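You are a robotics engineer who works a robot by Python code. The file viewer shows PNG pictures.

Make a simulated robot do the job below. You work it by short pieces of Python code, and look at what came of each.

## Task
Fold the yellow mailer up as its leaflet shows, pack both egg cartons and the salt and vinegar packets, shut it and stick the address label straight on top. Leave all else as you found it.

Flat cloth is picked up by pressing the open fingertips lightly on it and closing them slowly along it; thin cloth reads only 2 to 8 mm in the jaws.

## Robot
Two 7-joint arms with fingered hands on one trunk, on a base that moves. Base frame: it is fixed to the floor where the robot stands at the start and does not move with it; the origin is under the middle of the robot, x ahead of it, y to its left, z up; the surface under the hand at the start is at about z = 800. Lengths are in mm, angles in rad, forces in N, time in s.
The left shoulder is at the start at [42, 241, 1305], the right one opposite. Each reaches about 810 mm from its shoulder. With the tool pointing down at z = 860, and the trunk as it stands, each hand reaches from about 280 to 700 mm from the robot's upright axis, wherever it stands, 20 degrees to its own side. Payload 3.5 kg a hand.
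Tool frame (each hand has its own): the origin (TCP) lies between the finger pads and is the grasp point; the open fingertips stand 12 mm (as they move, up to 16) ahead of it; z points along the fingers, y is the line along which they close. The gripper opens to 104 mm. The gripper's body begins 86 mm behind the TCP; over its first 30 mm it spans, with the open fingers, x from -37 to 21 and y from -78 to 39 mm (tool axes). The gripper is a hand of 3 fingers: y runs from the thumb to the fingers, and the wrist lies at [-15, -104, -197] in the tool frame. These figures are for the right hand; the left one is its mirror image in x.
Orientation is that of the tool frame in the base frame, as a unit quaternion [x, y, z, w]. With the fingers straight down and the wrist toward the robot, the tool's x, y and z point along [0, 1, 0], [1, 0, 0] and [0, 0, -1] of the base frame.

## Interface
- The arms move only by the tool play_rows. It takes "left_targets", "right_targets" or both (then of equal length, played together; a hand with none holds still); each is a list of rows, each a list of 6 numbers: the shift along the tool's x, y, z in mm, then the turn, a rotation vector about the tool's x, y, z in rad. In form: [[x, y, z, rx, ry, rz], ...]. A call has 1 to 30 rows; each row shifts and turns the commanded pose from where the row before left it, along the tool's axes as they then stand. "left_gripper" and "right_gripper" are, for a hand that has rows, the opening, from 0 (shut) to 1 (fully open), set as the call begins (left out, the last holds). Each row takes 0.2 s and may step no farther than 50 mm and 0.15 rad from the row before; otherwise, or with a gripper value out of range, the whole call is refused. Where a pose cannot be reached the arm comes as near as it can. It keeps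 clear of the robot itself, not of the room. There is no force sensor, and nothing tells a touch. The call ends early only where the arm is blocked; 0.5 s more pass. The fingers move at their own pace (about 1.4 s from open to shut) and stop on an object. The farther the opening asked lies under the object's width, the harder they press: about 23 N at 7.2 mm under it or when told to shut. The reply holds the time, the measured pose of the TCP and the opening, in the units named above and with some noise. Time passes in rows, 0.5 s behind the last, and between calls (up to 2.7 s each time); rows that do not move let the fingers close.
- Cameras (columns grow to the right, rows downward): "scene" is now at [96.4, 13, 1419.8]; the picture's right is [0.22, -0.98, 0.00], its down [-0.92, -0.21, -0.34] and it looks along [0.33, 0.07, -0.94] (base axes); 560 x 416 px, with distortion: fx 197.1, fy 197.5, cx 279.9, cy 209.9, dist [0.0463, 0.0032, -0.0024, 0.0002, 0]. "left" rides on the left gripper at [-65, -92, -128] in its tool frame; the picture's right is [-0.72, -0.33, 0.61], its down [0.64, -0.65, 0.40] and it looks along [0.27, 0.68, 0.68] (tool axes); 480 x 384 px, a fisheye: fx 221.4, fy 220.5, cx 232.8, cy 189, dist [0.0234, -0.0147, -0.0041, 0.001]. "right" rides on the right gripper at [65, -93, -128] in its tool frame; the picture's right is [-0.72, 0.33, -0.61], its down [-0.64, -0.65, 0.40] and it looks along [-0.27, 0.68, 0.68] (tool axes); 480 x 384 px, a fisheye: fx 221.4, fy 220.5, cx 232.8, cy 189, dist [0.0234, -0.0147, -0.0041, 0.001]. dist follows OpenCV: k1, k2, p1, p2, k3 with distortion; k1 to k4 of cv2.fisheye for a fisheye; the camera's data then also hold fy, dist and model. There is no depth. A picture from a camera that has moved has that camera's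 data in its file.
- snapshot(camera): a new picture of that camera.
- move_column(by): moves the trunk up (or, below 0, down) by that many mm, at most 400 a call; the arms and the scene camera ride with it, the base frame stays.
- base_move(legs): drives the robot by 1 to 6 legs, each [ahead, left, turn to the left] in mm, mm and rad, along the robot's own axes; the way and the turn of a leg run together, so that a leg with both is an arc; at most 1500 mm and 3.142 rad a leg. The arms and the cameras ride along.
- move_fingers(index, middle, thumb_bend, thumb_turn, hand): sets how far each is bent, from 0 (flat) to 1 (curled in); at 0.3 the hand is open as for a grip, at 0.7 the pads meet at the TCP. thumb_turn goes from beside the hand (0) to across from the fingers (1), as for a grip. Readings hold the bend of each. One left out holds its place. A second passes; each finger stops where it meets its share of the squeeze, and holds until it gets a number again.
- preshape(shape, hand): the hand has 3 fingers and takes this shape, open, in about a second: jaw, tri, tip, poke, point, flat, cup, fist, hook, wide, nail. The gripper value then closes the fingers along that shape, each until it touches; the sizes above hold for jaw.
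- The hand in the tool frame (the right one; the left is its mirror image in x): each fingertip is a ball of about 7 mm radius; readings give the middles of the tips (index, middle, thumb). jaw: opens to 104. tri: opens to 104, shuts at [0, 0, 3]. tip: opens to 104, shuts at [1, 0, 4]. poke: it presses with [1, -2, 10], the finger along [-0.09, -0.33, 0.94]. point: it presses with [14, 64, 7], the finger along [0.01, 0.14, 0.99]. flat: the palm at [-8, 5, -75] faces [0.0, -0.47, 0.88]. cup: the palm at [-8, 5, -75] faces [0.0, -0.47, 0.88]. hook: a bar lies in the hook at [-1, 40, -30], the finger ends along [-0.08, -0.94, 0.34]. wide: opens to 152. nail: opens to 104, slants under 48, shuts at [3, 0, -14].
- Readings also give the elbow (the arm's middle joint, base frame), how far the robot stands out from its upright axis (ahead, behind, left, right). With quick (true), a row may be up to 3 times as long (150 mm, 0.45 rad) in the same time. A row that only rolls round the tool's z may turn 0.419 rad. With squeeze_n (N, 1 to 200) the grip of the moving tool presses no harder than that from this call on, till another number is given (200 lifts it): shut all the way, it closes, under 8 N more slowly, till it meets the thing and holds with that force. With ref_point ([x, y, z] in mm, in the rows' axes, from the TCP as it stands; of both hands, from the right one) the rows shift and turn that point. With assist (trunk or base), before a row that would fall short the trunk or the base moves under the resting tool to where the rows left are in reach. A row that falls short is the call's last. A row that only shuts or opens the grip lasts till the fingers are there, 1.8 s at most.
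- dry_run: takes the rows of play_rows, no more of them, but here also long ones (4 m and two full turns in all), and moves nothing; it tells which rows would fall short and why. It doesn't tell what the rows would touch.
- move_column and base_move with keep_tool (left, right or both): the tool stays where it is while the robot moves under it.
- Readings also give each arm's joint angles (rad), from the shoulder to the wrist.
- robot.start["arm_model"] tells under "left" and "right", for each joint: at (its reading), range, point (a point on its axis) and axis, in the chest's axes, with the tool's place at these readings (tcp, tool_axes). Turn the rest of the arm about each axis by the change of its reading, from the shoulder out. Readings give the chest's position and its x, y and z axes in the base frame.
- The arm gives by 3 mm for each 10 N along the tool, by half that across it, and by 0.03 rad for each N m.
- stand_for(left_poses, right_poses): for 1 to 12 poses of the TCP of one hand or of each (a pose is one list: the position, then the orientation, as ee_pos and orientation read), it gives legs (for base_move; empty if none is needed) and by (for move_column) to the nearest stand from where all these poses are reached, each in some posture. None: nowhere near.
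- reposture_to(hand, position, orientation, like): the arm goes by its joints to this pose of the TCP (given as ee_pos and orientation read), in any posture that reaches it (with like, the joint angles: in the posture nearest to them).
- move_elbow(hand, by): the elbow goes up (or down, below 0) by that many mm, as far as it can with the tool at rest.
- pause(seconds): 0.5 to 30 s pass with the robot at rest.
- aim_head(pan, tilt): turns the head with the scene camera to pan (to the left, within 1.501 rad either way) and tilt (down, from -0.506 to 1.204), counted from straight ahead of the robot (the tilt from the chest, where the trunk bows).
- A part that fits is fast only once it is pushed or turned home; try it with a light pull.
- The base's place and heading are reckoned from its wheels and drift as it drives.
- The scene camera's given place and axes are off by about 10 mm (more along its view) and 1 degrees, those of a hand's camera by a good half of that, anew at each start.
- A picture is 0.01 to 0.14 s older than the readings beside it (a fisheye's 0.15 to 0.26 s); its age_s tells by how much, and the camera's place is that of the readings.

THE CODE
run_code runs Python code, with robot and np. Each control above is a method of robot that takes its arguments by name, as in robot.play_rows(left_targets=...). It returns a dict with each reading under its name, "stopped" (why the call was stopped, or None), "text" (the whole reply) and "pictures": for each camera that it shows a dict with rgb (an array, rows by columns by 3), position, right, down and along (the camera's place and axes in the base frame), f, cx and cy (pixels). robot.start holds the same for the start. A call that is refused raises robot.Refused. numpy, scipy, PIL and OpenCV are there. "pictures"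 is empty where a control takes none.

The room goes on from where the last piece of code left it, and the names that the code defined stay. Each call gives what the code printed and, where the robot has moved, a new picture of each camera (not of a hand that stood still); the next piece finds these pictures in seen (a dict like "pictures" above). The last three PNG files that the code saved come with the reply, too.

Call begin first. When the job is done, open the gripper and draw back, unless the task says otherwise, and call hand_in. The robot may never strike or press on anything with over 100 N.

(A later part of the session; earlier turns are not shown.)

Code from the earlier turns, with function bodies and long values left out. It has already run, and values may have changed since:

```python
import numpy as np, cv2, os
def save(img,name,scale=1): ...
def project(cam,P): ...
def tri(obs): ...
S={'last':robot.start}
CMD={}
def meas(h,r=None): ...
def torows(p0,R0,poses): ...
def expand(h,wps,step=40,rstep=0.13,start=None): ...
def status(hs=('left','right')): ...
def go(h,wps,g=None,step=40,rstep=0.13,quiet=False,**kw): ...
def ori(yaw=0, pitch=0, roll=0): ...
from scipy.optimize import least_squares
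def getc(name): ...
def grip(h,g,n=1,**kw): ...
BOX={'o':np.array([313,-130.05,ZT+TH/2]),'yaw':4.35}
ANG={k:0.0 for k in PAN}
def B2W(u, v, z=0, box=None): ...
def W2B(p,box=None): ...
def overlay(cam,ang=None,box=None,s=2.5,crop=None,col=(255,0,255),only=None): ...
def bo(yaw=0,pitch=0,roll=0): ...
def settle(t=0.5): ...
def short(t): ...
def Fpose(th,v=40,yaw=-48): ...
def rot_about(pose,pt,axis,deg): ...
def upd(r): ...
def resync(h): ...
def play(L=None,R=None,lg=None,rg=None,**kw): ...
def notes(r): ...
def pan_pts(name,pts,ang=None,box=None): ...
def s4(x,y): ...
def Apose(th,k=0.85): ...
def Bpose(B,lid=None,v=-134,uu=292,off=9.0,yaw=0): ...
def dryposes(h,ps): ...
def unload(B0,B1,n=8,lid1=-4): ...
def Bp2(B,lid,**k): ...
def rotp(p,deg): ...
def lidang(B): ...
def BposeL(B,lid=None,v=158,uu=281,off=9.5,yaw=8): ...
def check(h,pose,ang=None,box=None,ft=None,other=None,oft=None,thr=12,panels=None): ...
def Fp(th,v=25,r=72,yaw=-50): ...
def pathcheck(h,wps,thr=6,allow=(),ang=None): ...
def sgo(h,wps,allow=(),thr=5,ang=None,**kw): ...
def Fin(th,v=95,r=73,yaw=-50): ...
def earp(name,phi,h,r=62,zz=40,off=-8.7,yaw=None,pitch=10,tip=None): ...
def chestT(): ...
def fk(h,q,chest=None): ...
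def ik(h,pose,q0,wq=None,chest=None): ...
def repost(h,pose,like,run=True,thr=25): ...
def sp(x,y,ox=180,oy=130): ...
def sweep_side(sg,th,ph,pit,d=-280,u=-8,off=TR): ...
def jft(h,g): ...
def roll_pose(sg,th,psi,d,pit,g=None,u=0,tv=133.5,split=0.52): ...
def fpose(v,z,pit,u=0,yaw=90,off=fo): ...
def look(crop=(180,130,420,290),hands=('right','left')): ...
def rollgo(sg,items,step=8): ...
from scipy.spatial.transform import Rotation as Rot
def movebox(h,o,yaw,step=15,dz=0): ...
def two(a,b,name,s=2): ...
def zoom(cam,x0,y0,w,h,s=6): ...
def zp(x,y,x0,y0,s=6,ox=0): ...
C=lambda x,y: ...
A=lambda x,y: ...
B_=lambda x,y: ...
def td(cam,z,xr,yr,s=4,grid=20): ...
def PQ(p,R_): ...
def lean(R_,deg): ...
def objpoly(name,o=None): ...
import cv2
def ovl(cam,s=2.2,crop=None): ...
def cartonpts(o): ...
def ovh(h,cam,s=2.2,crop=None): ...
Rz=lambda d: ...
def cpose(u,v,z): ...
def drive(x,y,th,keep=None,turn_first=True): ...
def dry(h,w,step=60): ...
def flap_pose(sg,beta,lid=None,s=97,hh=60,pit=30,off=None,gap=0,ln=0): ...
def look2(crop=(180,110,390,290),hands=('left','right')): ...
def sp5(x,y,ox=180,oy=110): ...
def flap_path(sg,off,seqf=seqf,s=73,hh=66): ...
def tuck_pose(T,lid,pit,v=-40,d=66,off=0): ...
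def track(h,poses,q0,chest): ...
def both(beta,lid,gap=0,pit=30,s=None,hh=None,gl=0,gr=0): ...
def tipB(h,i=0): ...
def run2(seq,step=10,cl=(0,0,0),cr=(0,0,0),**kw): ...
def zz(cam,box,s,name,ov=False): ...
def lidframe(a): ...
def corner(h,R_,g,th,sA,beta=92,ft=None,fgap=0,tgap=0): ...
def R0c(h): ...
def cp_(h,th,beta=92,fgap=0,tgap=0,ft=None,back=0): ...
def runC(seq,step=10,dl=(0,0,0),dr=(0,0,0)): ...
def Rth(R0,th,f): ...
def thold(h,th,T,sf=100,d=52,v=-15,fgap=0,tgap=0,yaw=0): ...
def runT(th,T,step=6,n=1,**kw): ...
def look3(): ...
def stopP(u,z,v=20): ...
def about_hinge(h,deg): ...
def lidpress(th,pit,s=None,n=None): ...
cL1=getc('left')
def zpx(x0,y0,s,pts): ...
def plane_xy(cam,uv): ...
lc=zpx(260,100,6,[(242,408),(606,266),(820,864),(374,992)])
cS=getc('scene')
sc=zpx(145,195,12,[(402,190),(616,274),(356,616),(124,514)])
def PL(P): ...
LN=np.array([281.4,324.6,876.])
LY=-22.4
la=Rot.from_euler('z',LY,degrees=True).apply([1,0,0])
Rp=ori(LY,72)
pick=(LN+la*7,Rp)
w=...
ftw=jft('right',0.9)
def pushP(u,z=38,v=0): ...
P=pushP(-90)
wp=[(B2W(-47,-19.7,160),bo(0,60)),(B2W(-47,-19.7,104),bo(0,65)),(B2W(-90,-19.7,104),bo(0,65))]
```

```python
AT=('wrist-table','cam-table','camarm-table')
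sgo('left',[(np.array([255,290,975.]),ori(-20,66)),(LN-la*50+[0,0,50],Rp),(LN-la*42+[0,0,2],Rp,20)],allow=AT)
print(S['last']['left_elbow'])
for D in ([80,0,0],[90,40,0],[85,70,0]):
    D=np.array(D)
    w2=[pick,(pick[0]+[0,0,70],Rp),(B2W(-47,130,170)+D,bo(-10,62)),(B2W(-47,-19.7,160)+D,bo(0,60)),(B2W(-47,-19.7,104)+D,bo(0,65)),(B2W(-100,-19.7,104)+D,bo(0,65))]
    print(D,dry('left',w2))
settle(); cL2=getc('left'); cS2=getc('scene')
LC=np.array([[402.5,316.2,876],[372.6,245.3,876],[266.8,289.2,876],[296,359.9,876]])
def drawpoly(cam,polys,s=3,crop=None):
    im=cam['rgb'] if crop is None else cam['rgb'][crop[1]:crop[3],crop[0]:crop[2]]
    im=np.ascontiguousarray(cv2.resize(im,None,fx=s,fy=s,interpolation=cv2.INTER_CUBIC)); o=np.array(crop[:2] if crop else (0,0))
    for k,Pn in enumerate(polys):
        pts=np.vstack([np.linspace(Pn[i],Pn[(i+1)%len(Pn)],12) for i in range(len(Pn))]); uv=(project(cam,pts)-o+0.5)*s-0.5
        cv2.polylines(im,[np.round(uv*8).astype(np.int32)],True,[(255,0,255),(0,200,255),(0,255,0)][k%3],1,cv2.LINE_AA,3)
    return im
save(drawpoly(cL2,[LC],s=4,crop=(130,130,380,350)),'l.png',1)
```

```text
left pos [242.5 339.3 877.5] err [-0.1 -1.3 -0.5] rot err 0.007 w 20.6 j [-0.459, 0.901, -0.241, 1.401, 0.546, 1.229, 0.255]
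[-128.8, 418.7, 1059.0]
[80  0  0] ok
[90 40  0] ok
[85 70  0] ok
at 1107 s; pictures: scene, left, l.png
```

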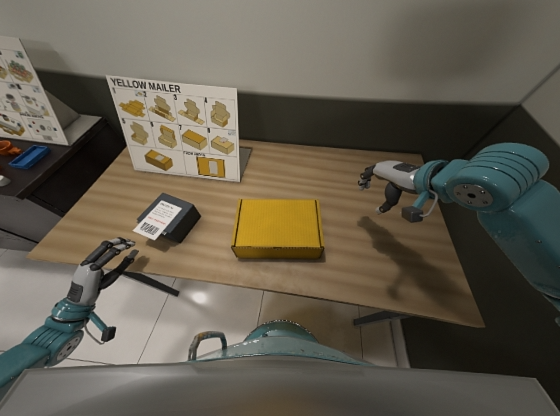

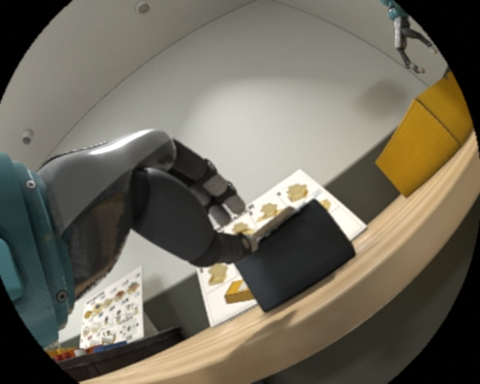

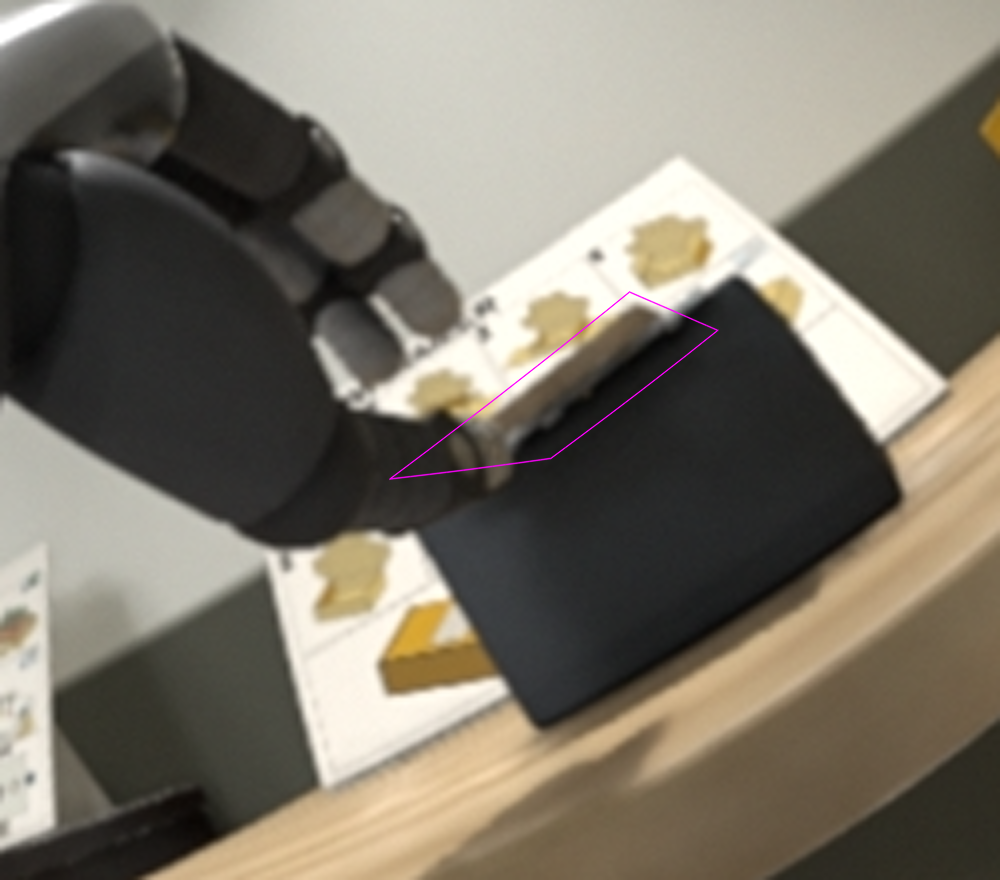

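```python
nr=zpx(130,130,4,[(641,301)])[0]
print(tri([(cL1,lc[2]),(cS,sc[2]),(cL2,nr)]))
grip('right',0.9,n=3)
ftw=np.array(S['last']['right_fingertips']); print(ftw)
sgo('right',[(B2W(-60,-150,190),bo(55,5)),pushP(-108,135,-40),pushP(-108,110),pushP(-106)+(20,)],allow=('-F','-T'))
print([tipB('right',i) for i in range(3)])
go('right',[pushP(-88)+(6,),pushP(1)+(9,)])
print([tipB('right',i) for i in range(3)])
go('right',[pushP(-18)+(10,),pushP(-20,125)])
BOX['o']=B2W(90,0,1.4)
look2(crop=(180,110,390,290),hands=('right',))
```

```text
(array([267. , 289. , 873.2]), array([0.1, 0.4, 1.1]))
[[  6.2  53.8   3.4]
 [-11.   53.1   4.6]
 [ -0.4 -54.8   2.8]]
right pos [210.5 -49.6 838.9] err [-0.3 -3.  -1.3] rot err 0.006 w 94.5 j [0.503, 0.456, -1.068, 2.084, 0.696, -1.161, -0.546]
[array([-123.5,   50.2,   34.1]), array([-106.5,   51.2,   37. ]), array([-106.1,  -57.2,   36.3])]
right pos [315.4 -47.4 840.4] err [-2.4  0.5  0.2] rot err 0.008 w 93.1 j [0.71, 0.356, -1.004, 1.717, 0.948, -1.11, -0.771]
[array([-18.6,  53.7,  35.6]), array([-1.6, 54.7, 38.5]), array([ -0.7, -53.7,  38. ])]
right pos [295.8 -48.3 927.3] err [-1.  -0.6  0.1] rot err 0.007 w 94.8 j [0.801, 0.38, -0.951, 1.962, 0.979, -1.314, -0.571]
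at 1117 s; pictures: scene, right, s.png, r.png
```

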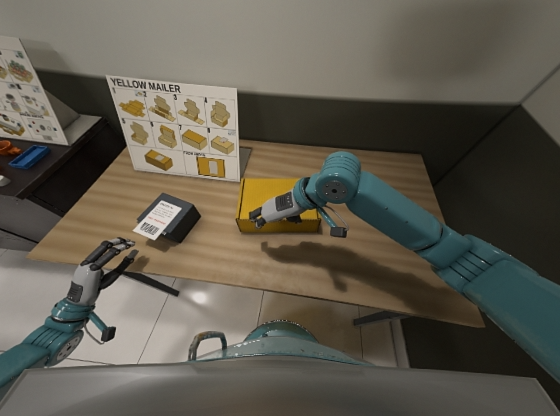

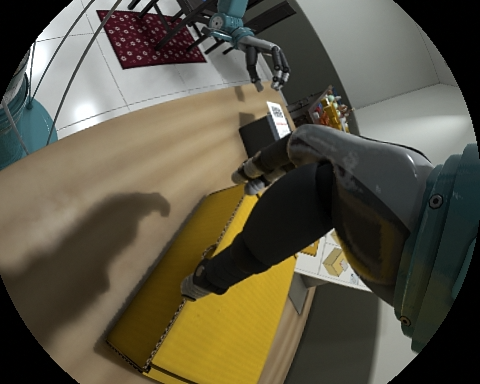

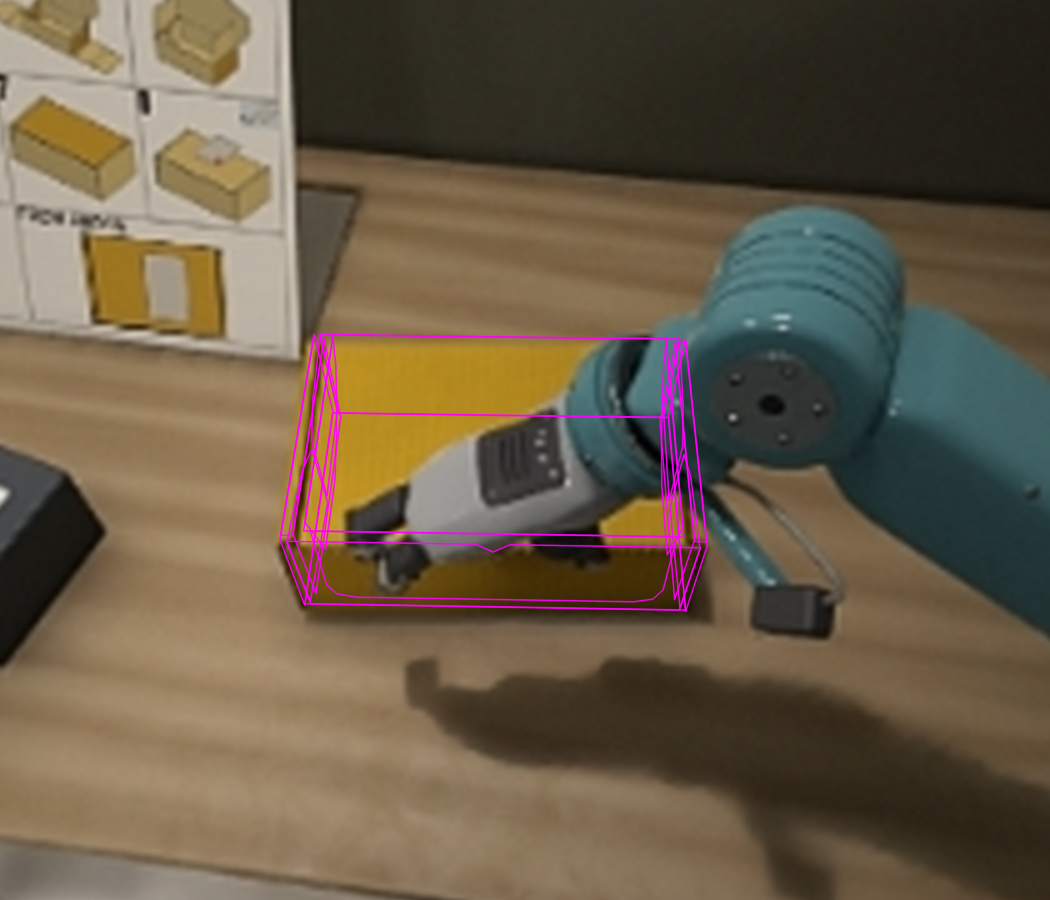

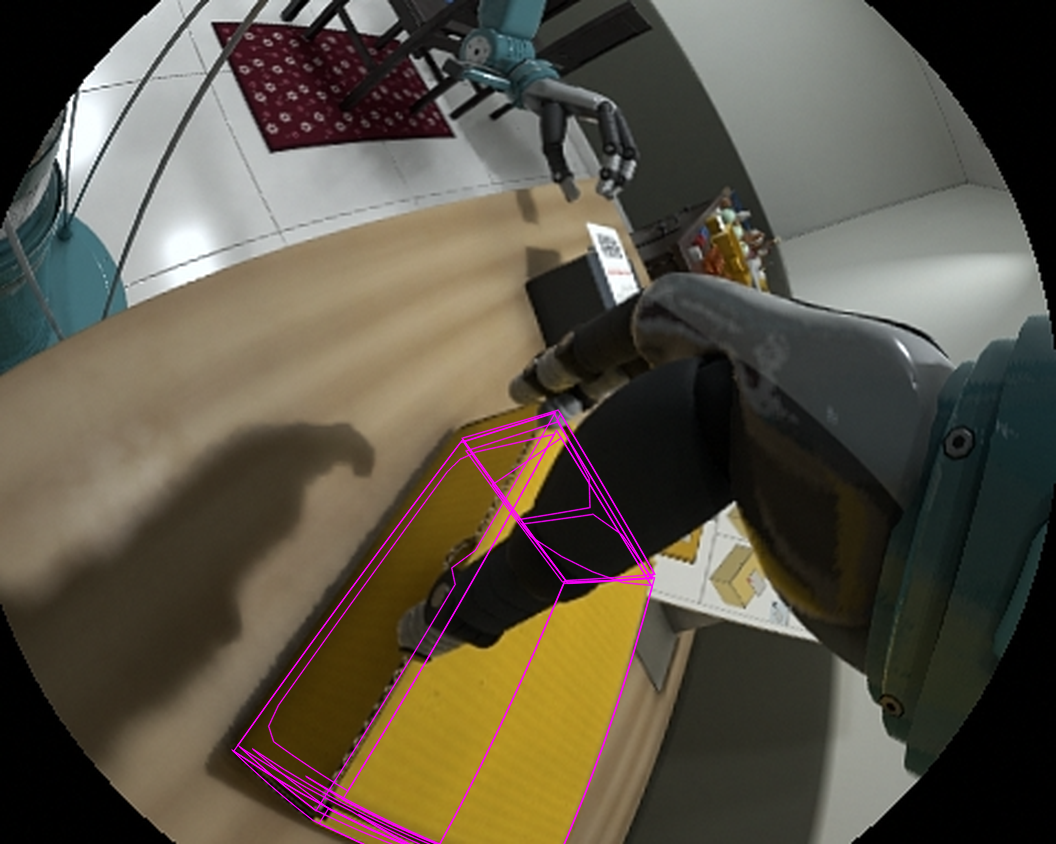

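```python
BOX['o']=BOX['o']+[-3,1,0]
grip('right',0.3,n=3)
sgo('right',[(np.array([330,40,950.]),ori(70,10)),(np.array([345,130,945.]),ori(60,15))])
LN[2]=873.5; LC[:,2]=874
go('left',[(LN-la*20+[0,0,0.5],Rp,10),(LN+la*6+[0,0,1.0],Rp,6)])
settle()
def tipW(h,i): 
    p,R_=meas(h); return p+R_.apply(S['last'][h+'_fingertips'][i])
def labf(p): d=p-LN; return np.array([d@la,d@np.cross([0,0,1],la),d[2]])
print([labf(tipW('left',i)) for i in range(3)])
cL3=getc('left'); cR3=getc('right'); cS3=getc('scene')
save(drawpoly(cL3,[LC],s=5,crop=(170,130,360,310)),'l.png',1)
uv=project(cR3,LN)[0].astype(int); print(uv)
save(drawpoly(cR3,[LC],s=6,crop=(max(uv[0]-80,0),max(uv[1]-70,0),uv[0]+90,uv[1]+90)),'r.png',1)
```

```text
right pos [342.3 132.  945.5] err [-2.7  2.   0.5] rot err 0.009 w 29.5 j [0.838, -0.084, -1.025, 1.539, 0.522, -1.063, 0.127]
left pos [286.8 320.6 874.5] err [-0.1 -1.7  0. ] rot err 0.008 w 20.6 j [-0.305, 0.857, -0.291, 1.381, 0.513, 1.124, 0.267]
[array([15.1, -7.3, 15.9]), array([15.3,  8.5, 15.7]), array([  4. ,  -1.6, -16.9])]
[132 116]
at 1123 s; pictures: scene, right, left, l.png, r.png
```

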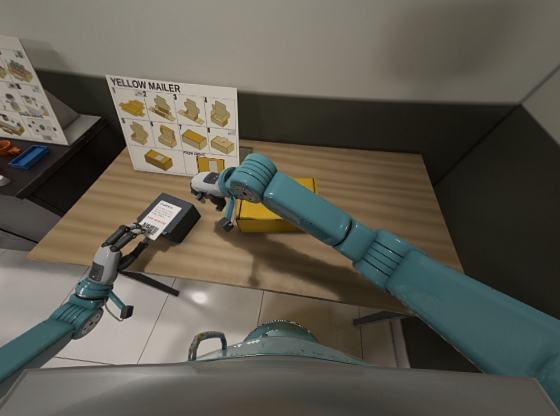

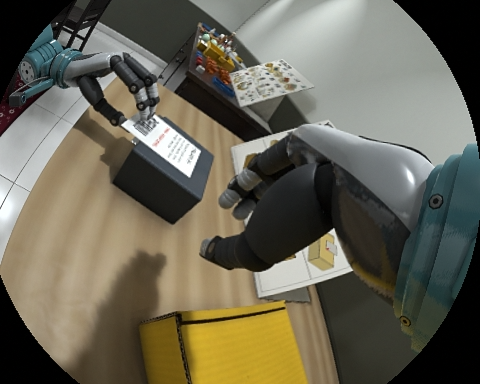

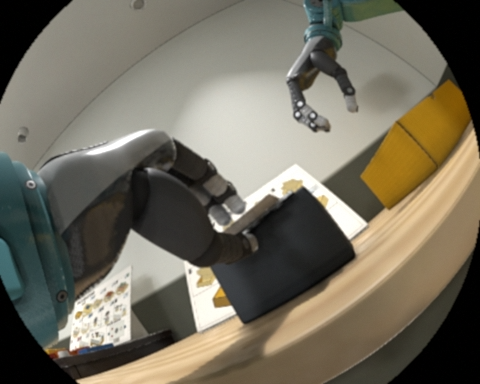

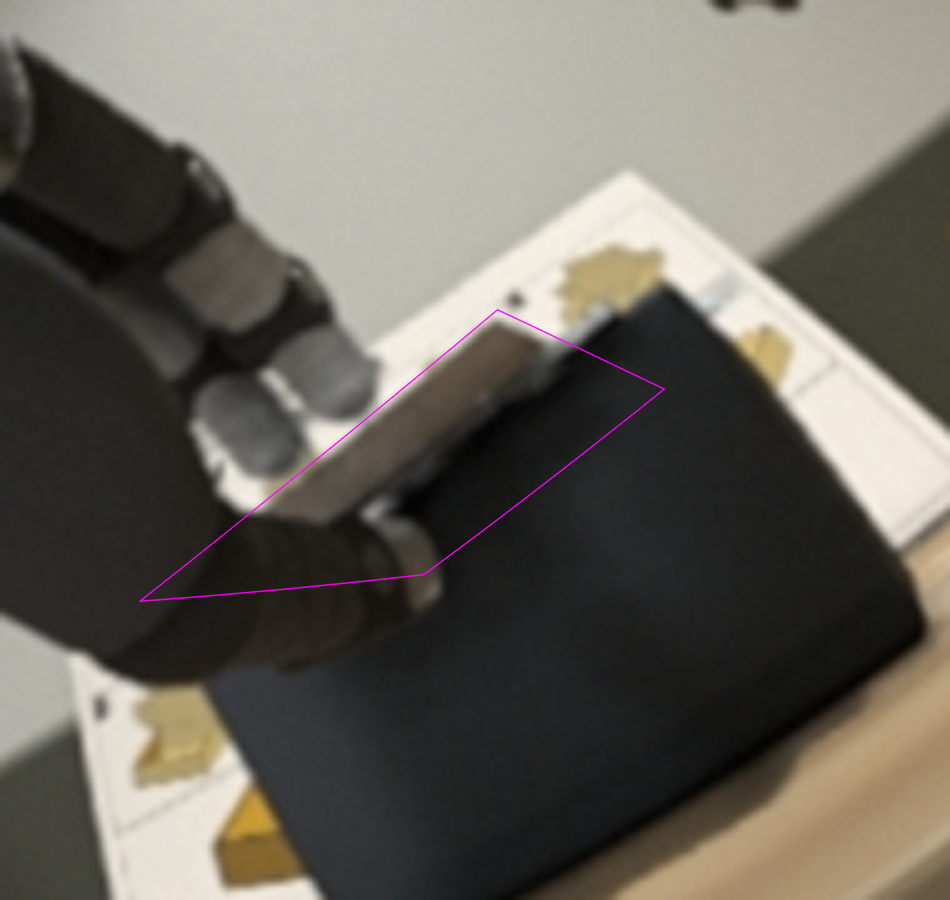

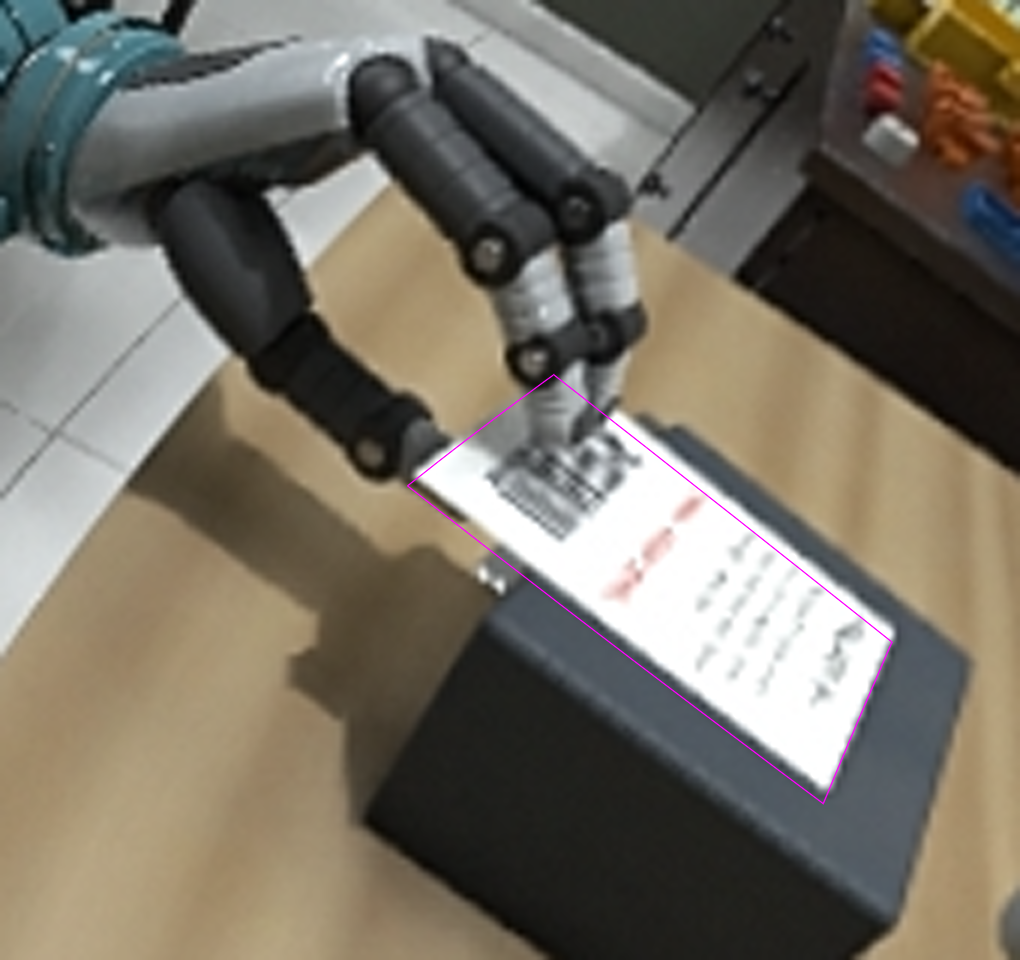

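```python
go('left',[(LN+la*9+[0,0,0.8],ori(LY,75),4)])
grip('left',0.0,n=6,squeeze_n=10)
settle(); status(['left'])
print([labf(tipW('left',i)) for i in range(3)])
def lookL():
    global cLx,cRx
    cLx=getc('left'); cRx=getc('right')
    save(drawpoly(cLx,[LC],s=5,crop=(170,130,360,310)),'l.png',1)
    save(drawpoly(cRx,[LC],s=6,crop=(50,25,230,205)),'r.png',1)
lookL()
```

```text
left pos [288.8 320.3 874.4] err [-0.9 -0.9  0.1] rot err 0.009 w 20.6 j [-0.262, 0.824, -0.309, 1.325, 0.494, 1.182, 0.279]
left pos [289.3 320.  875.6] err [-0.4 -1.2  1.3] rot err 0.010 w 1.0 j [-0.262, 0.824, -0.309, 1.326, 0.494, 1.18, 0.279]
[array([14. , -6.2,  6.8]), array([13.2,  9.5,  7.3]), array([ 9.2, -1. , -2.8])]
at 1126 s; pictures: scene, left, l.png, r.png
```

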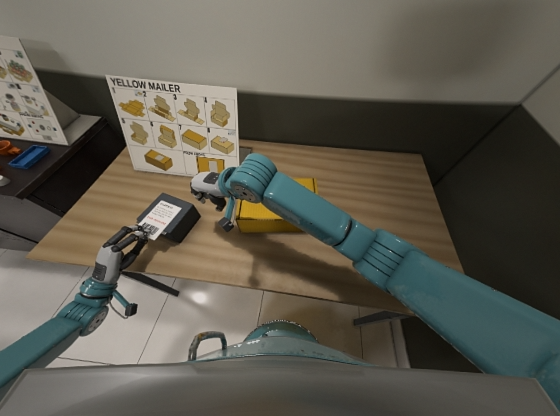

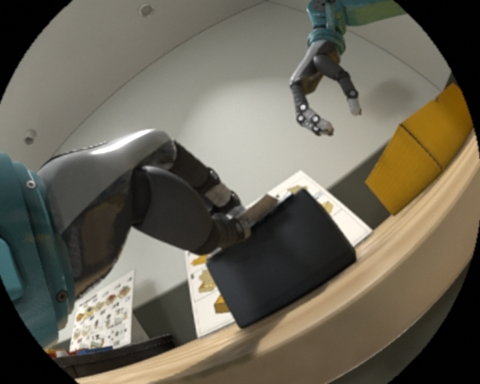

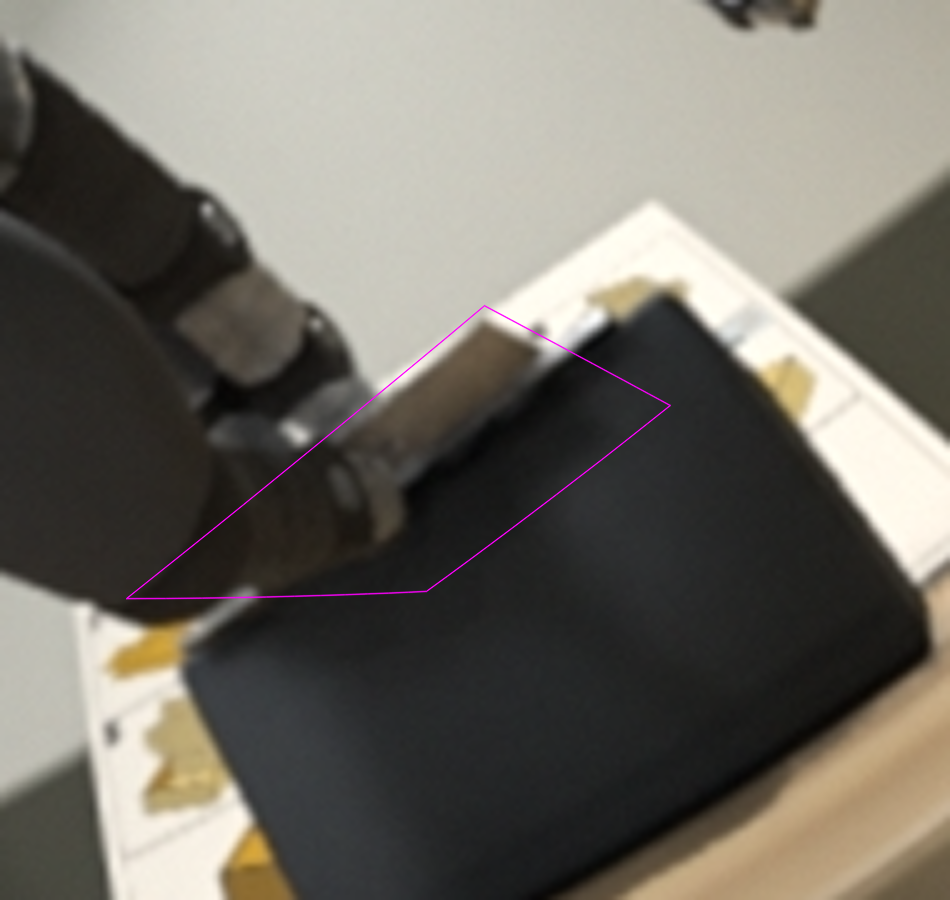

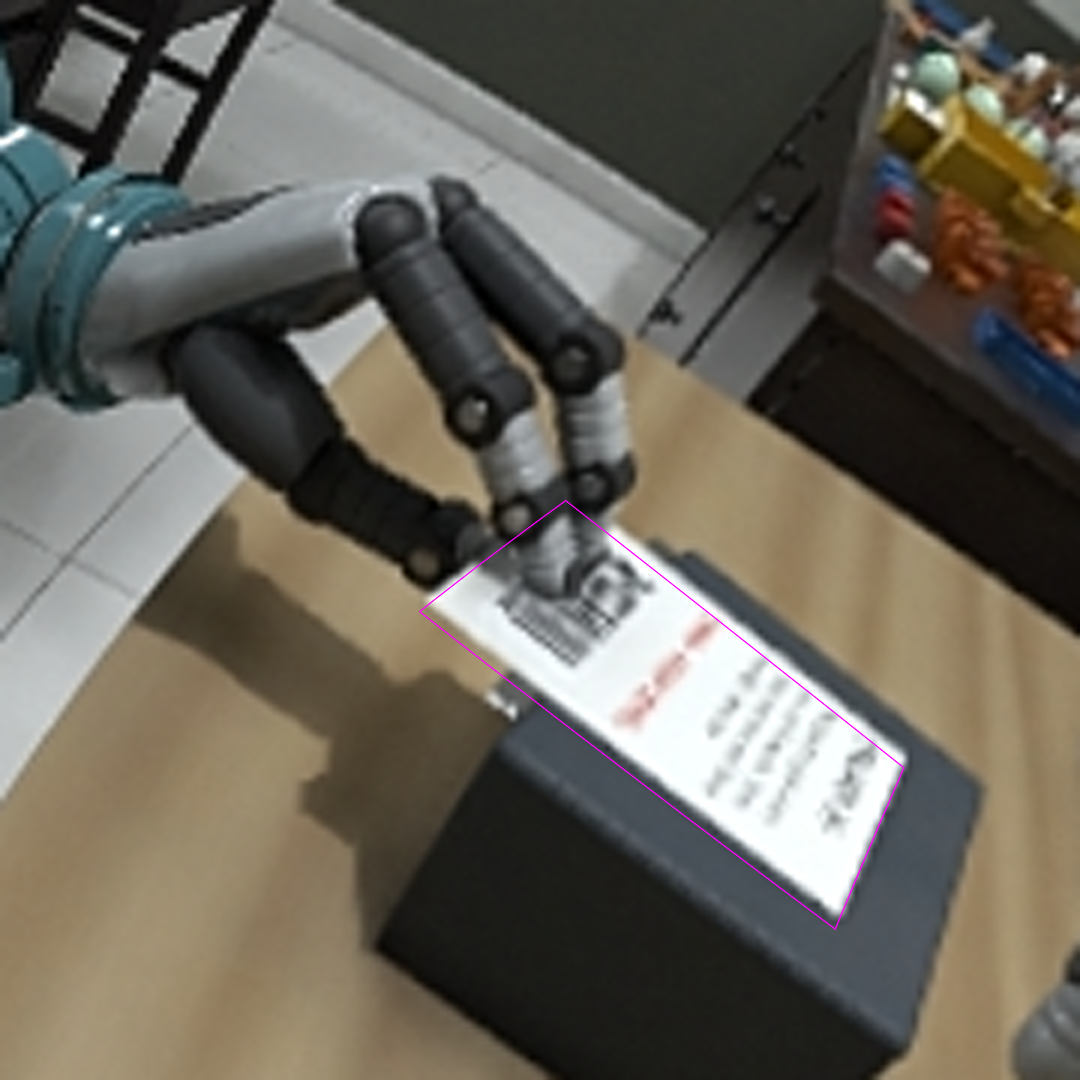

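```python
p,R_=CMD['left']
go('left',[(p+la*0.5+[0,0,15],R_,3)])
settle(); print([labf(tipW('left',i)) for i in range(3)])
lookL()
```

```text
left pos [290.4 320.4 889.5] err [ 0.2 -0.6  0.2] rot err 0.007 w 1.0 j [-0.298, 0.848, -0.278, 1.389, 0.515, 1.154, 0.265]
[array([15.9, -5.4, 19.8]), array([14.1, 10.2, 21.2]), array([10.1, -0.3, 11. ])]
at 1128 s; pictures: scene, left, l.png, r.png
```

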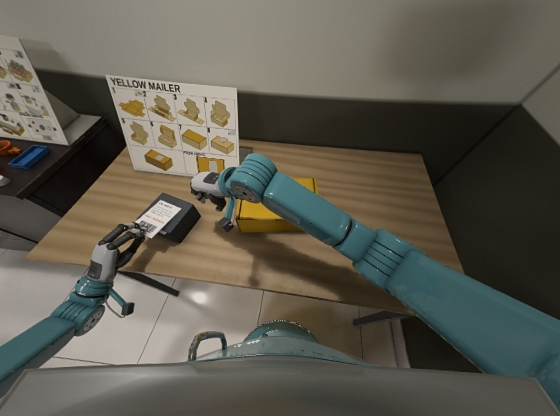

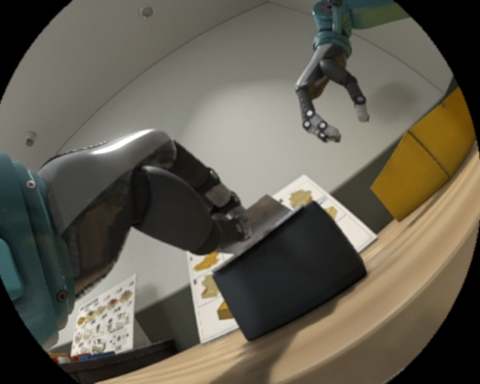

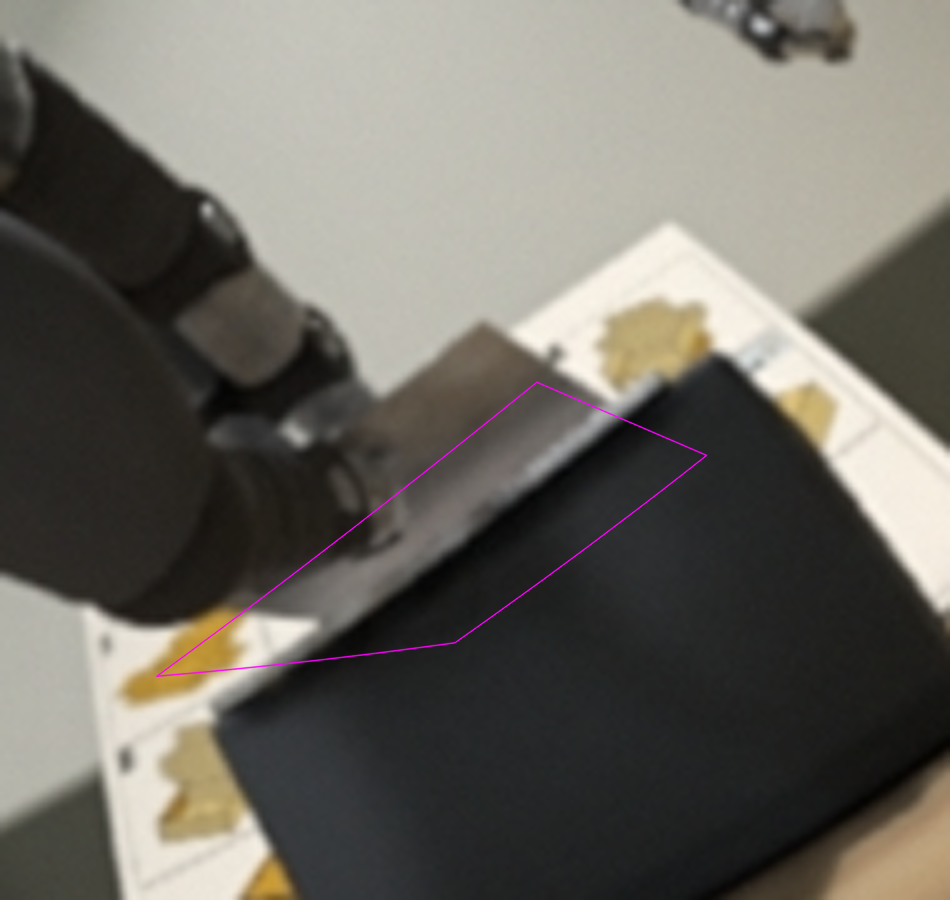

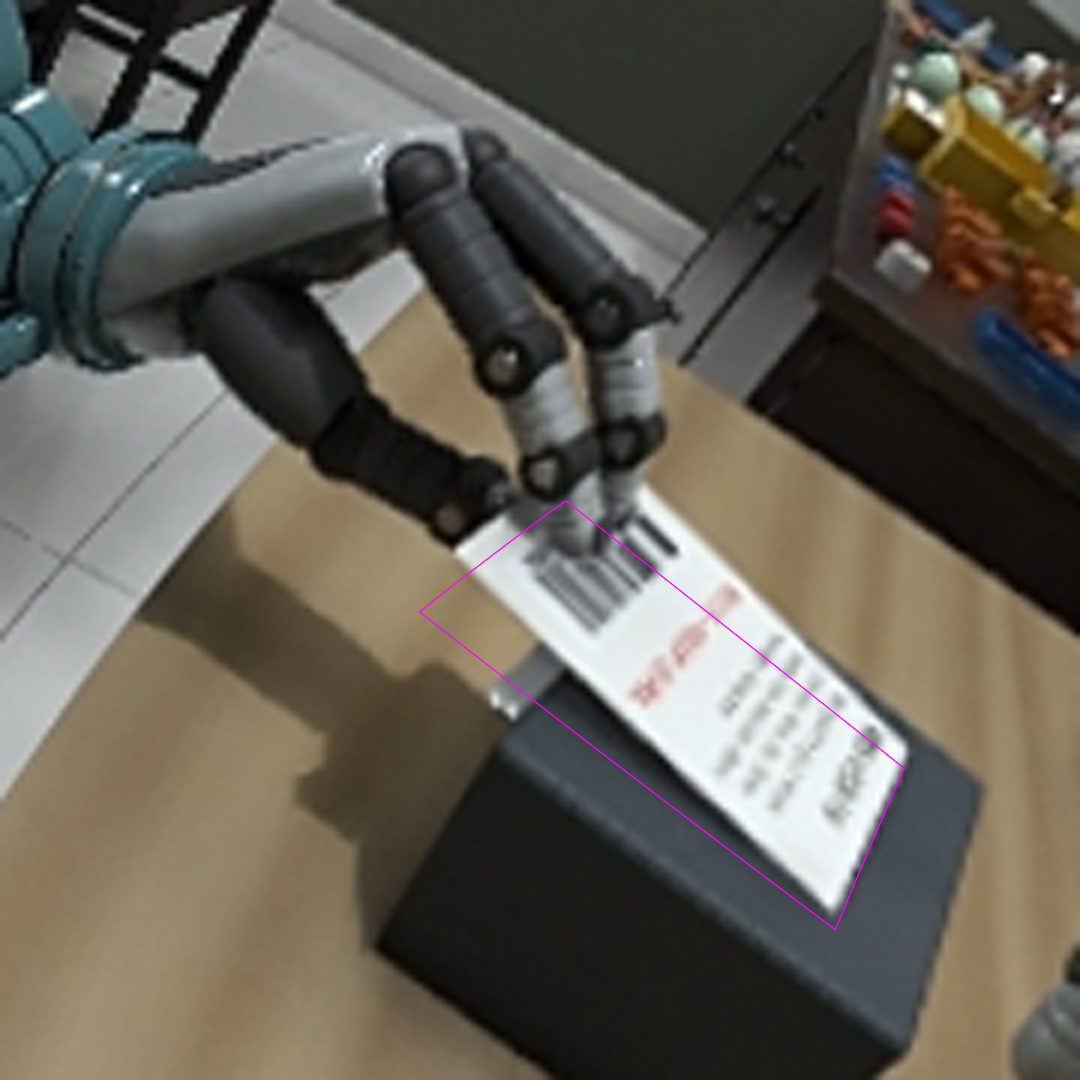

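```python
p,R_=CMD['left']
go('left',[(p+la*1+[0,0,20],R_,5),(p+[0,0,55],R_,8)])
settle(); print([labf(tipW('left',i)) for i in range(3)])
cLx=getc('left'); cRx=getc('right'); cSx=getc('scene')
save(zoom(cLx,170,130,190,180,5),'l.png',1); save(zoom(cRx,70,15,180,180,6),'r.png',1); save(zoom(cSx,95,175,110,90,9),'s.png',1)
```

```text
left pos [289.8 320.8 944.2] err [-0.4 -0.2 -0.1] rot err 0.006 w 0.7 j [-0.466, 0.972, -0.154, 1.635, 0.648, 1.054, 0.192]
[array([15.1, -5.3, 74.6]), array([13.3, 10.3, 76. ]), array([ 9.5, -0.3, 65.4])]
at 1131 s; pictures: scene, left, l.png, r.png, s.png
```

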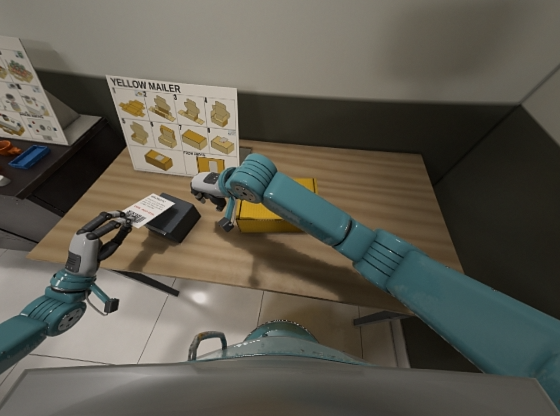

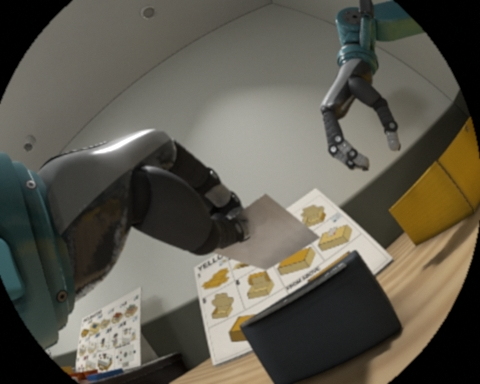

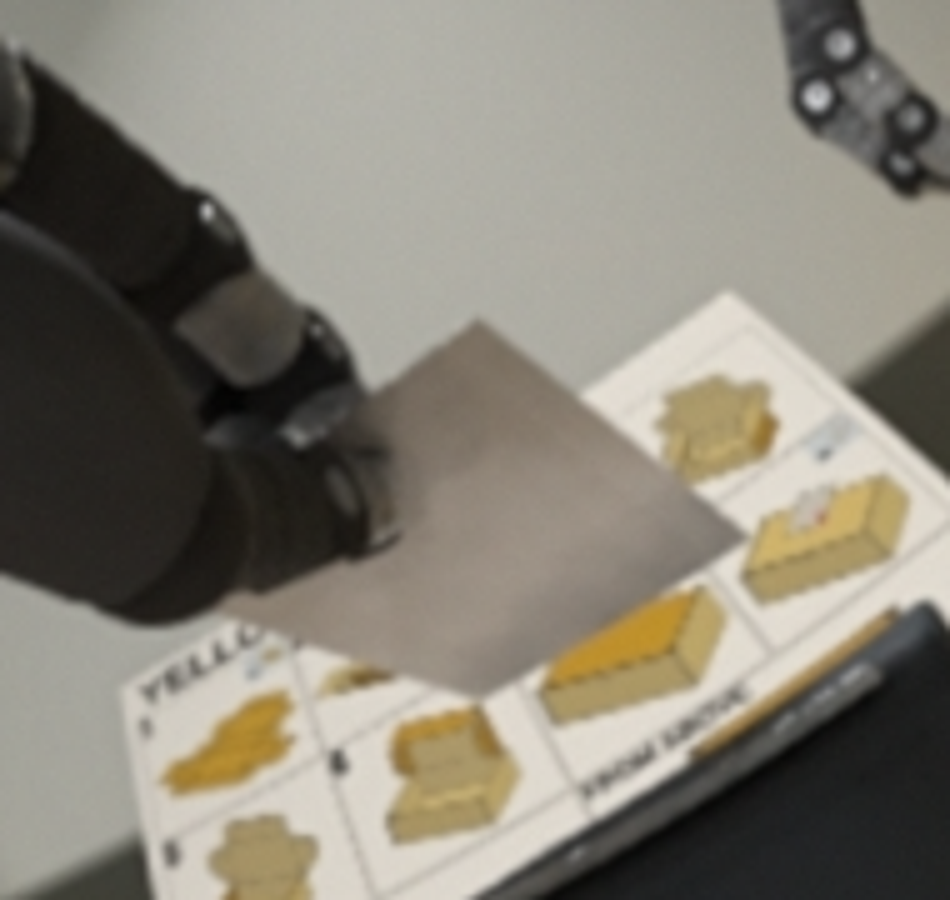

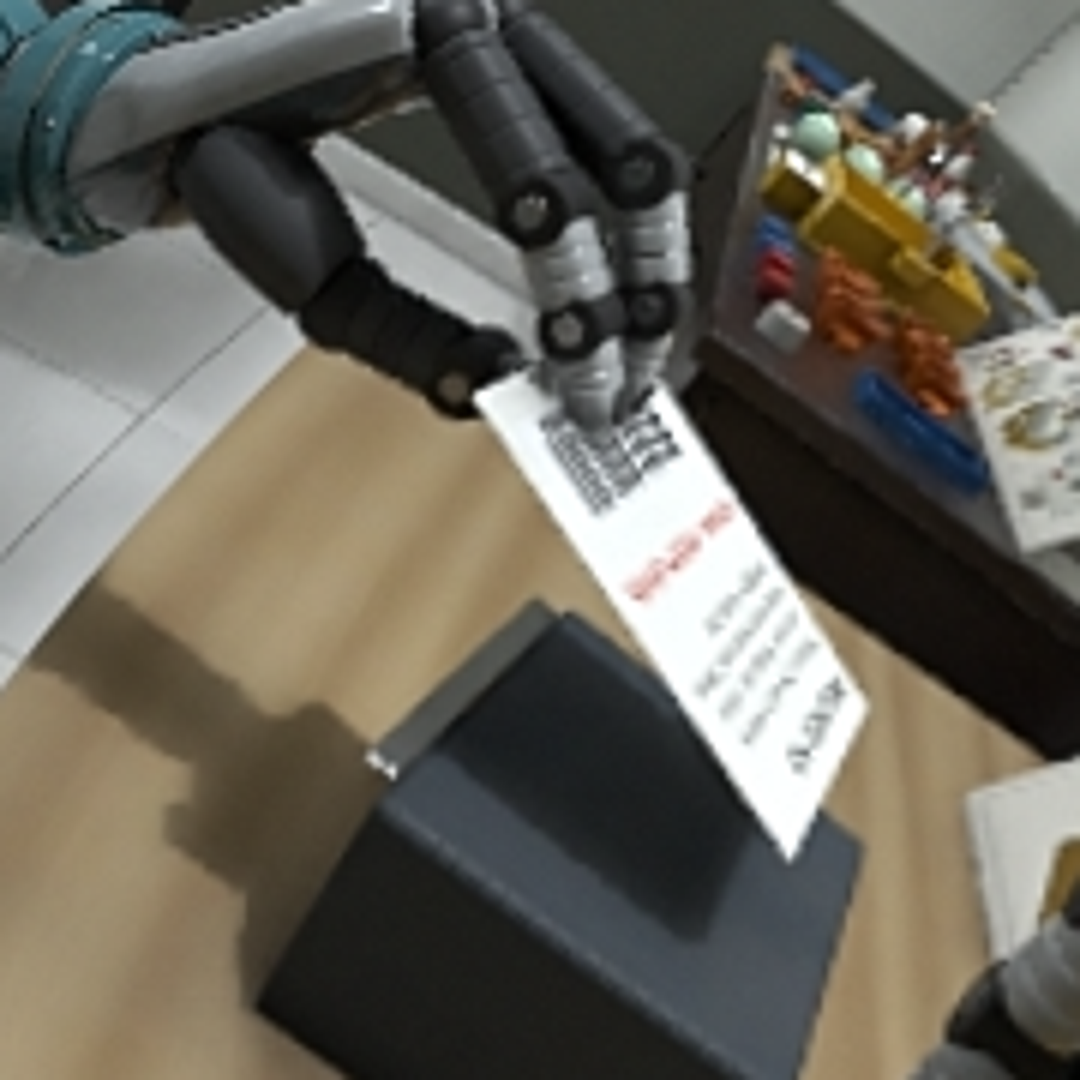

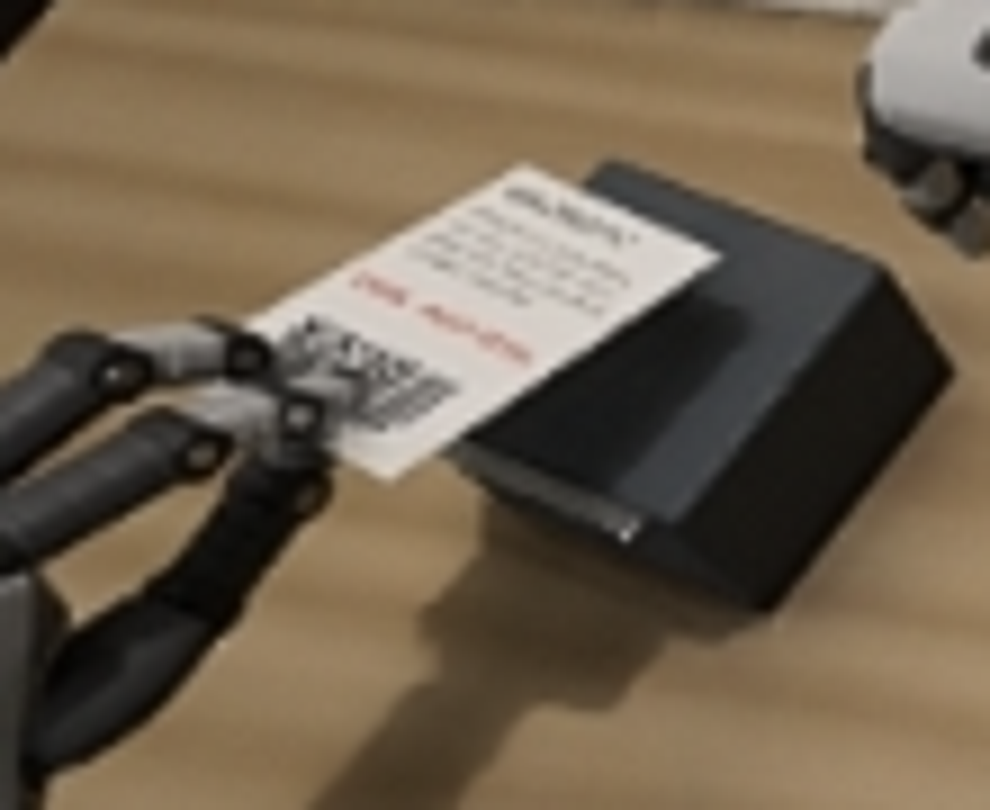

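```python
LW,LH=76.7,114.5
LM={'FL':(LH/2,LW/2,0),'FR':(LH/2,-LW/2,0),'NR':(-LH/2,-LW/2,0),'NL':(-LH/2,LW/2,0)}
def fitlab(obs,x0):
    def f(x):
        R2=Rot.from_euler('ZYX',x[3:],degrees=True)
        return np.concatenate([project(c,x[:3]+R2.apply(LM[k]))[0]-uv for c,k,uv in obs])
    s=least_squares(f,x0); return s.x,s.fun.reshape(-1,2)
obs=[(cLx,k,zpx(170,130,5,[p])[0]) for k,p in (('NR',(478,316)),('FR',(748,537)),('FL',(482,698)))]
obs+=[(cRx,k,zpx(70,15,6,[p])[0]) for k,p in (('NR',(472,397)),('FR',(788,862)),('FL',(869,707)))]
obs+=[(cSx,k,zpx(95,175,9,[p])[0]) for k,p in (('FL',(526,162)),('FR',(722,257)),('NR',(388,482)))]
x,res=fitlab(obs,[330,305,925,-22,20,0]); print(x,res.round(1).tolist())
p,R_=meas('left'); Rlab=Rot.from_euler('ZYX',x[3:],degrees=True)
LT=(R_.inv().apply(x[:3]-p),R_.inv()*Rlab); print(LT[0],LT[1].as_matrix().round(3))
print(S['last']['left_fingertips'])
sgo('right',[(np.array([345,60,985.]),ori(60,15)),(np.array([380,-150,1000.]),ori(45,10)),(np.array([400,-270,970.]),ori(45,10))])
settle(); cS4=getc('scene'); cR4=getc('right')
save(overlay(cS4,ANG,s=8,crop=(220,160,340,250)),'s.png',1); save(zoom(cS4,220,160,120,90,8),'s0.png',1); save(overlay(cR4,ANG,s=2.4),'r.png',1)
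```

```text
[333.3 305.5 928.8 -22.4  18.1   5. ] [[-1.4, -0.7], [0.4, -0.5], [-1.5, 0.1], [-0.9, 1.6], [0.3, 1.6], [-0.0, 1.1], [-0.6, 0.2], [-0.1, -0.2], [0.1, 0.1]]
[ 2.3 -3.2 48.5] [[-0.   1.  -0.1]
 [-0.1  0.1  1. ]
 [ 1.   0.   0.1]]
[[-4.9, 5.3, 4.7], [10.7, 6.2, 2.7], [0.2, -5.0, 1.7]]
right pos [ 400.  -269.9  969.3] err [ 0.   0.1 -0.7] rot err 0.004 w 29.5 j [0.674, 0.873, -0.559, 1.901, 1.183, -1.054, -0.169]
at 1135 s; pictures: scene, right, s.png, s0.png, r.png
```

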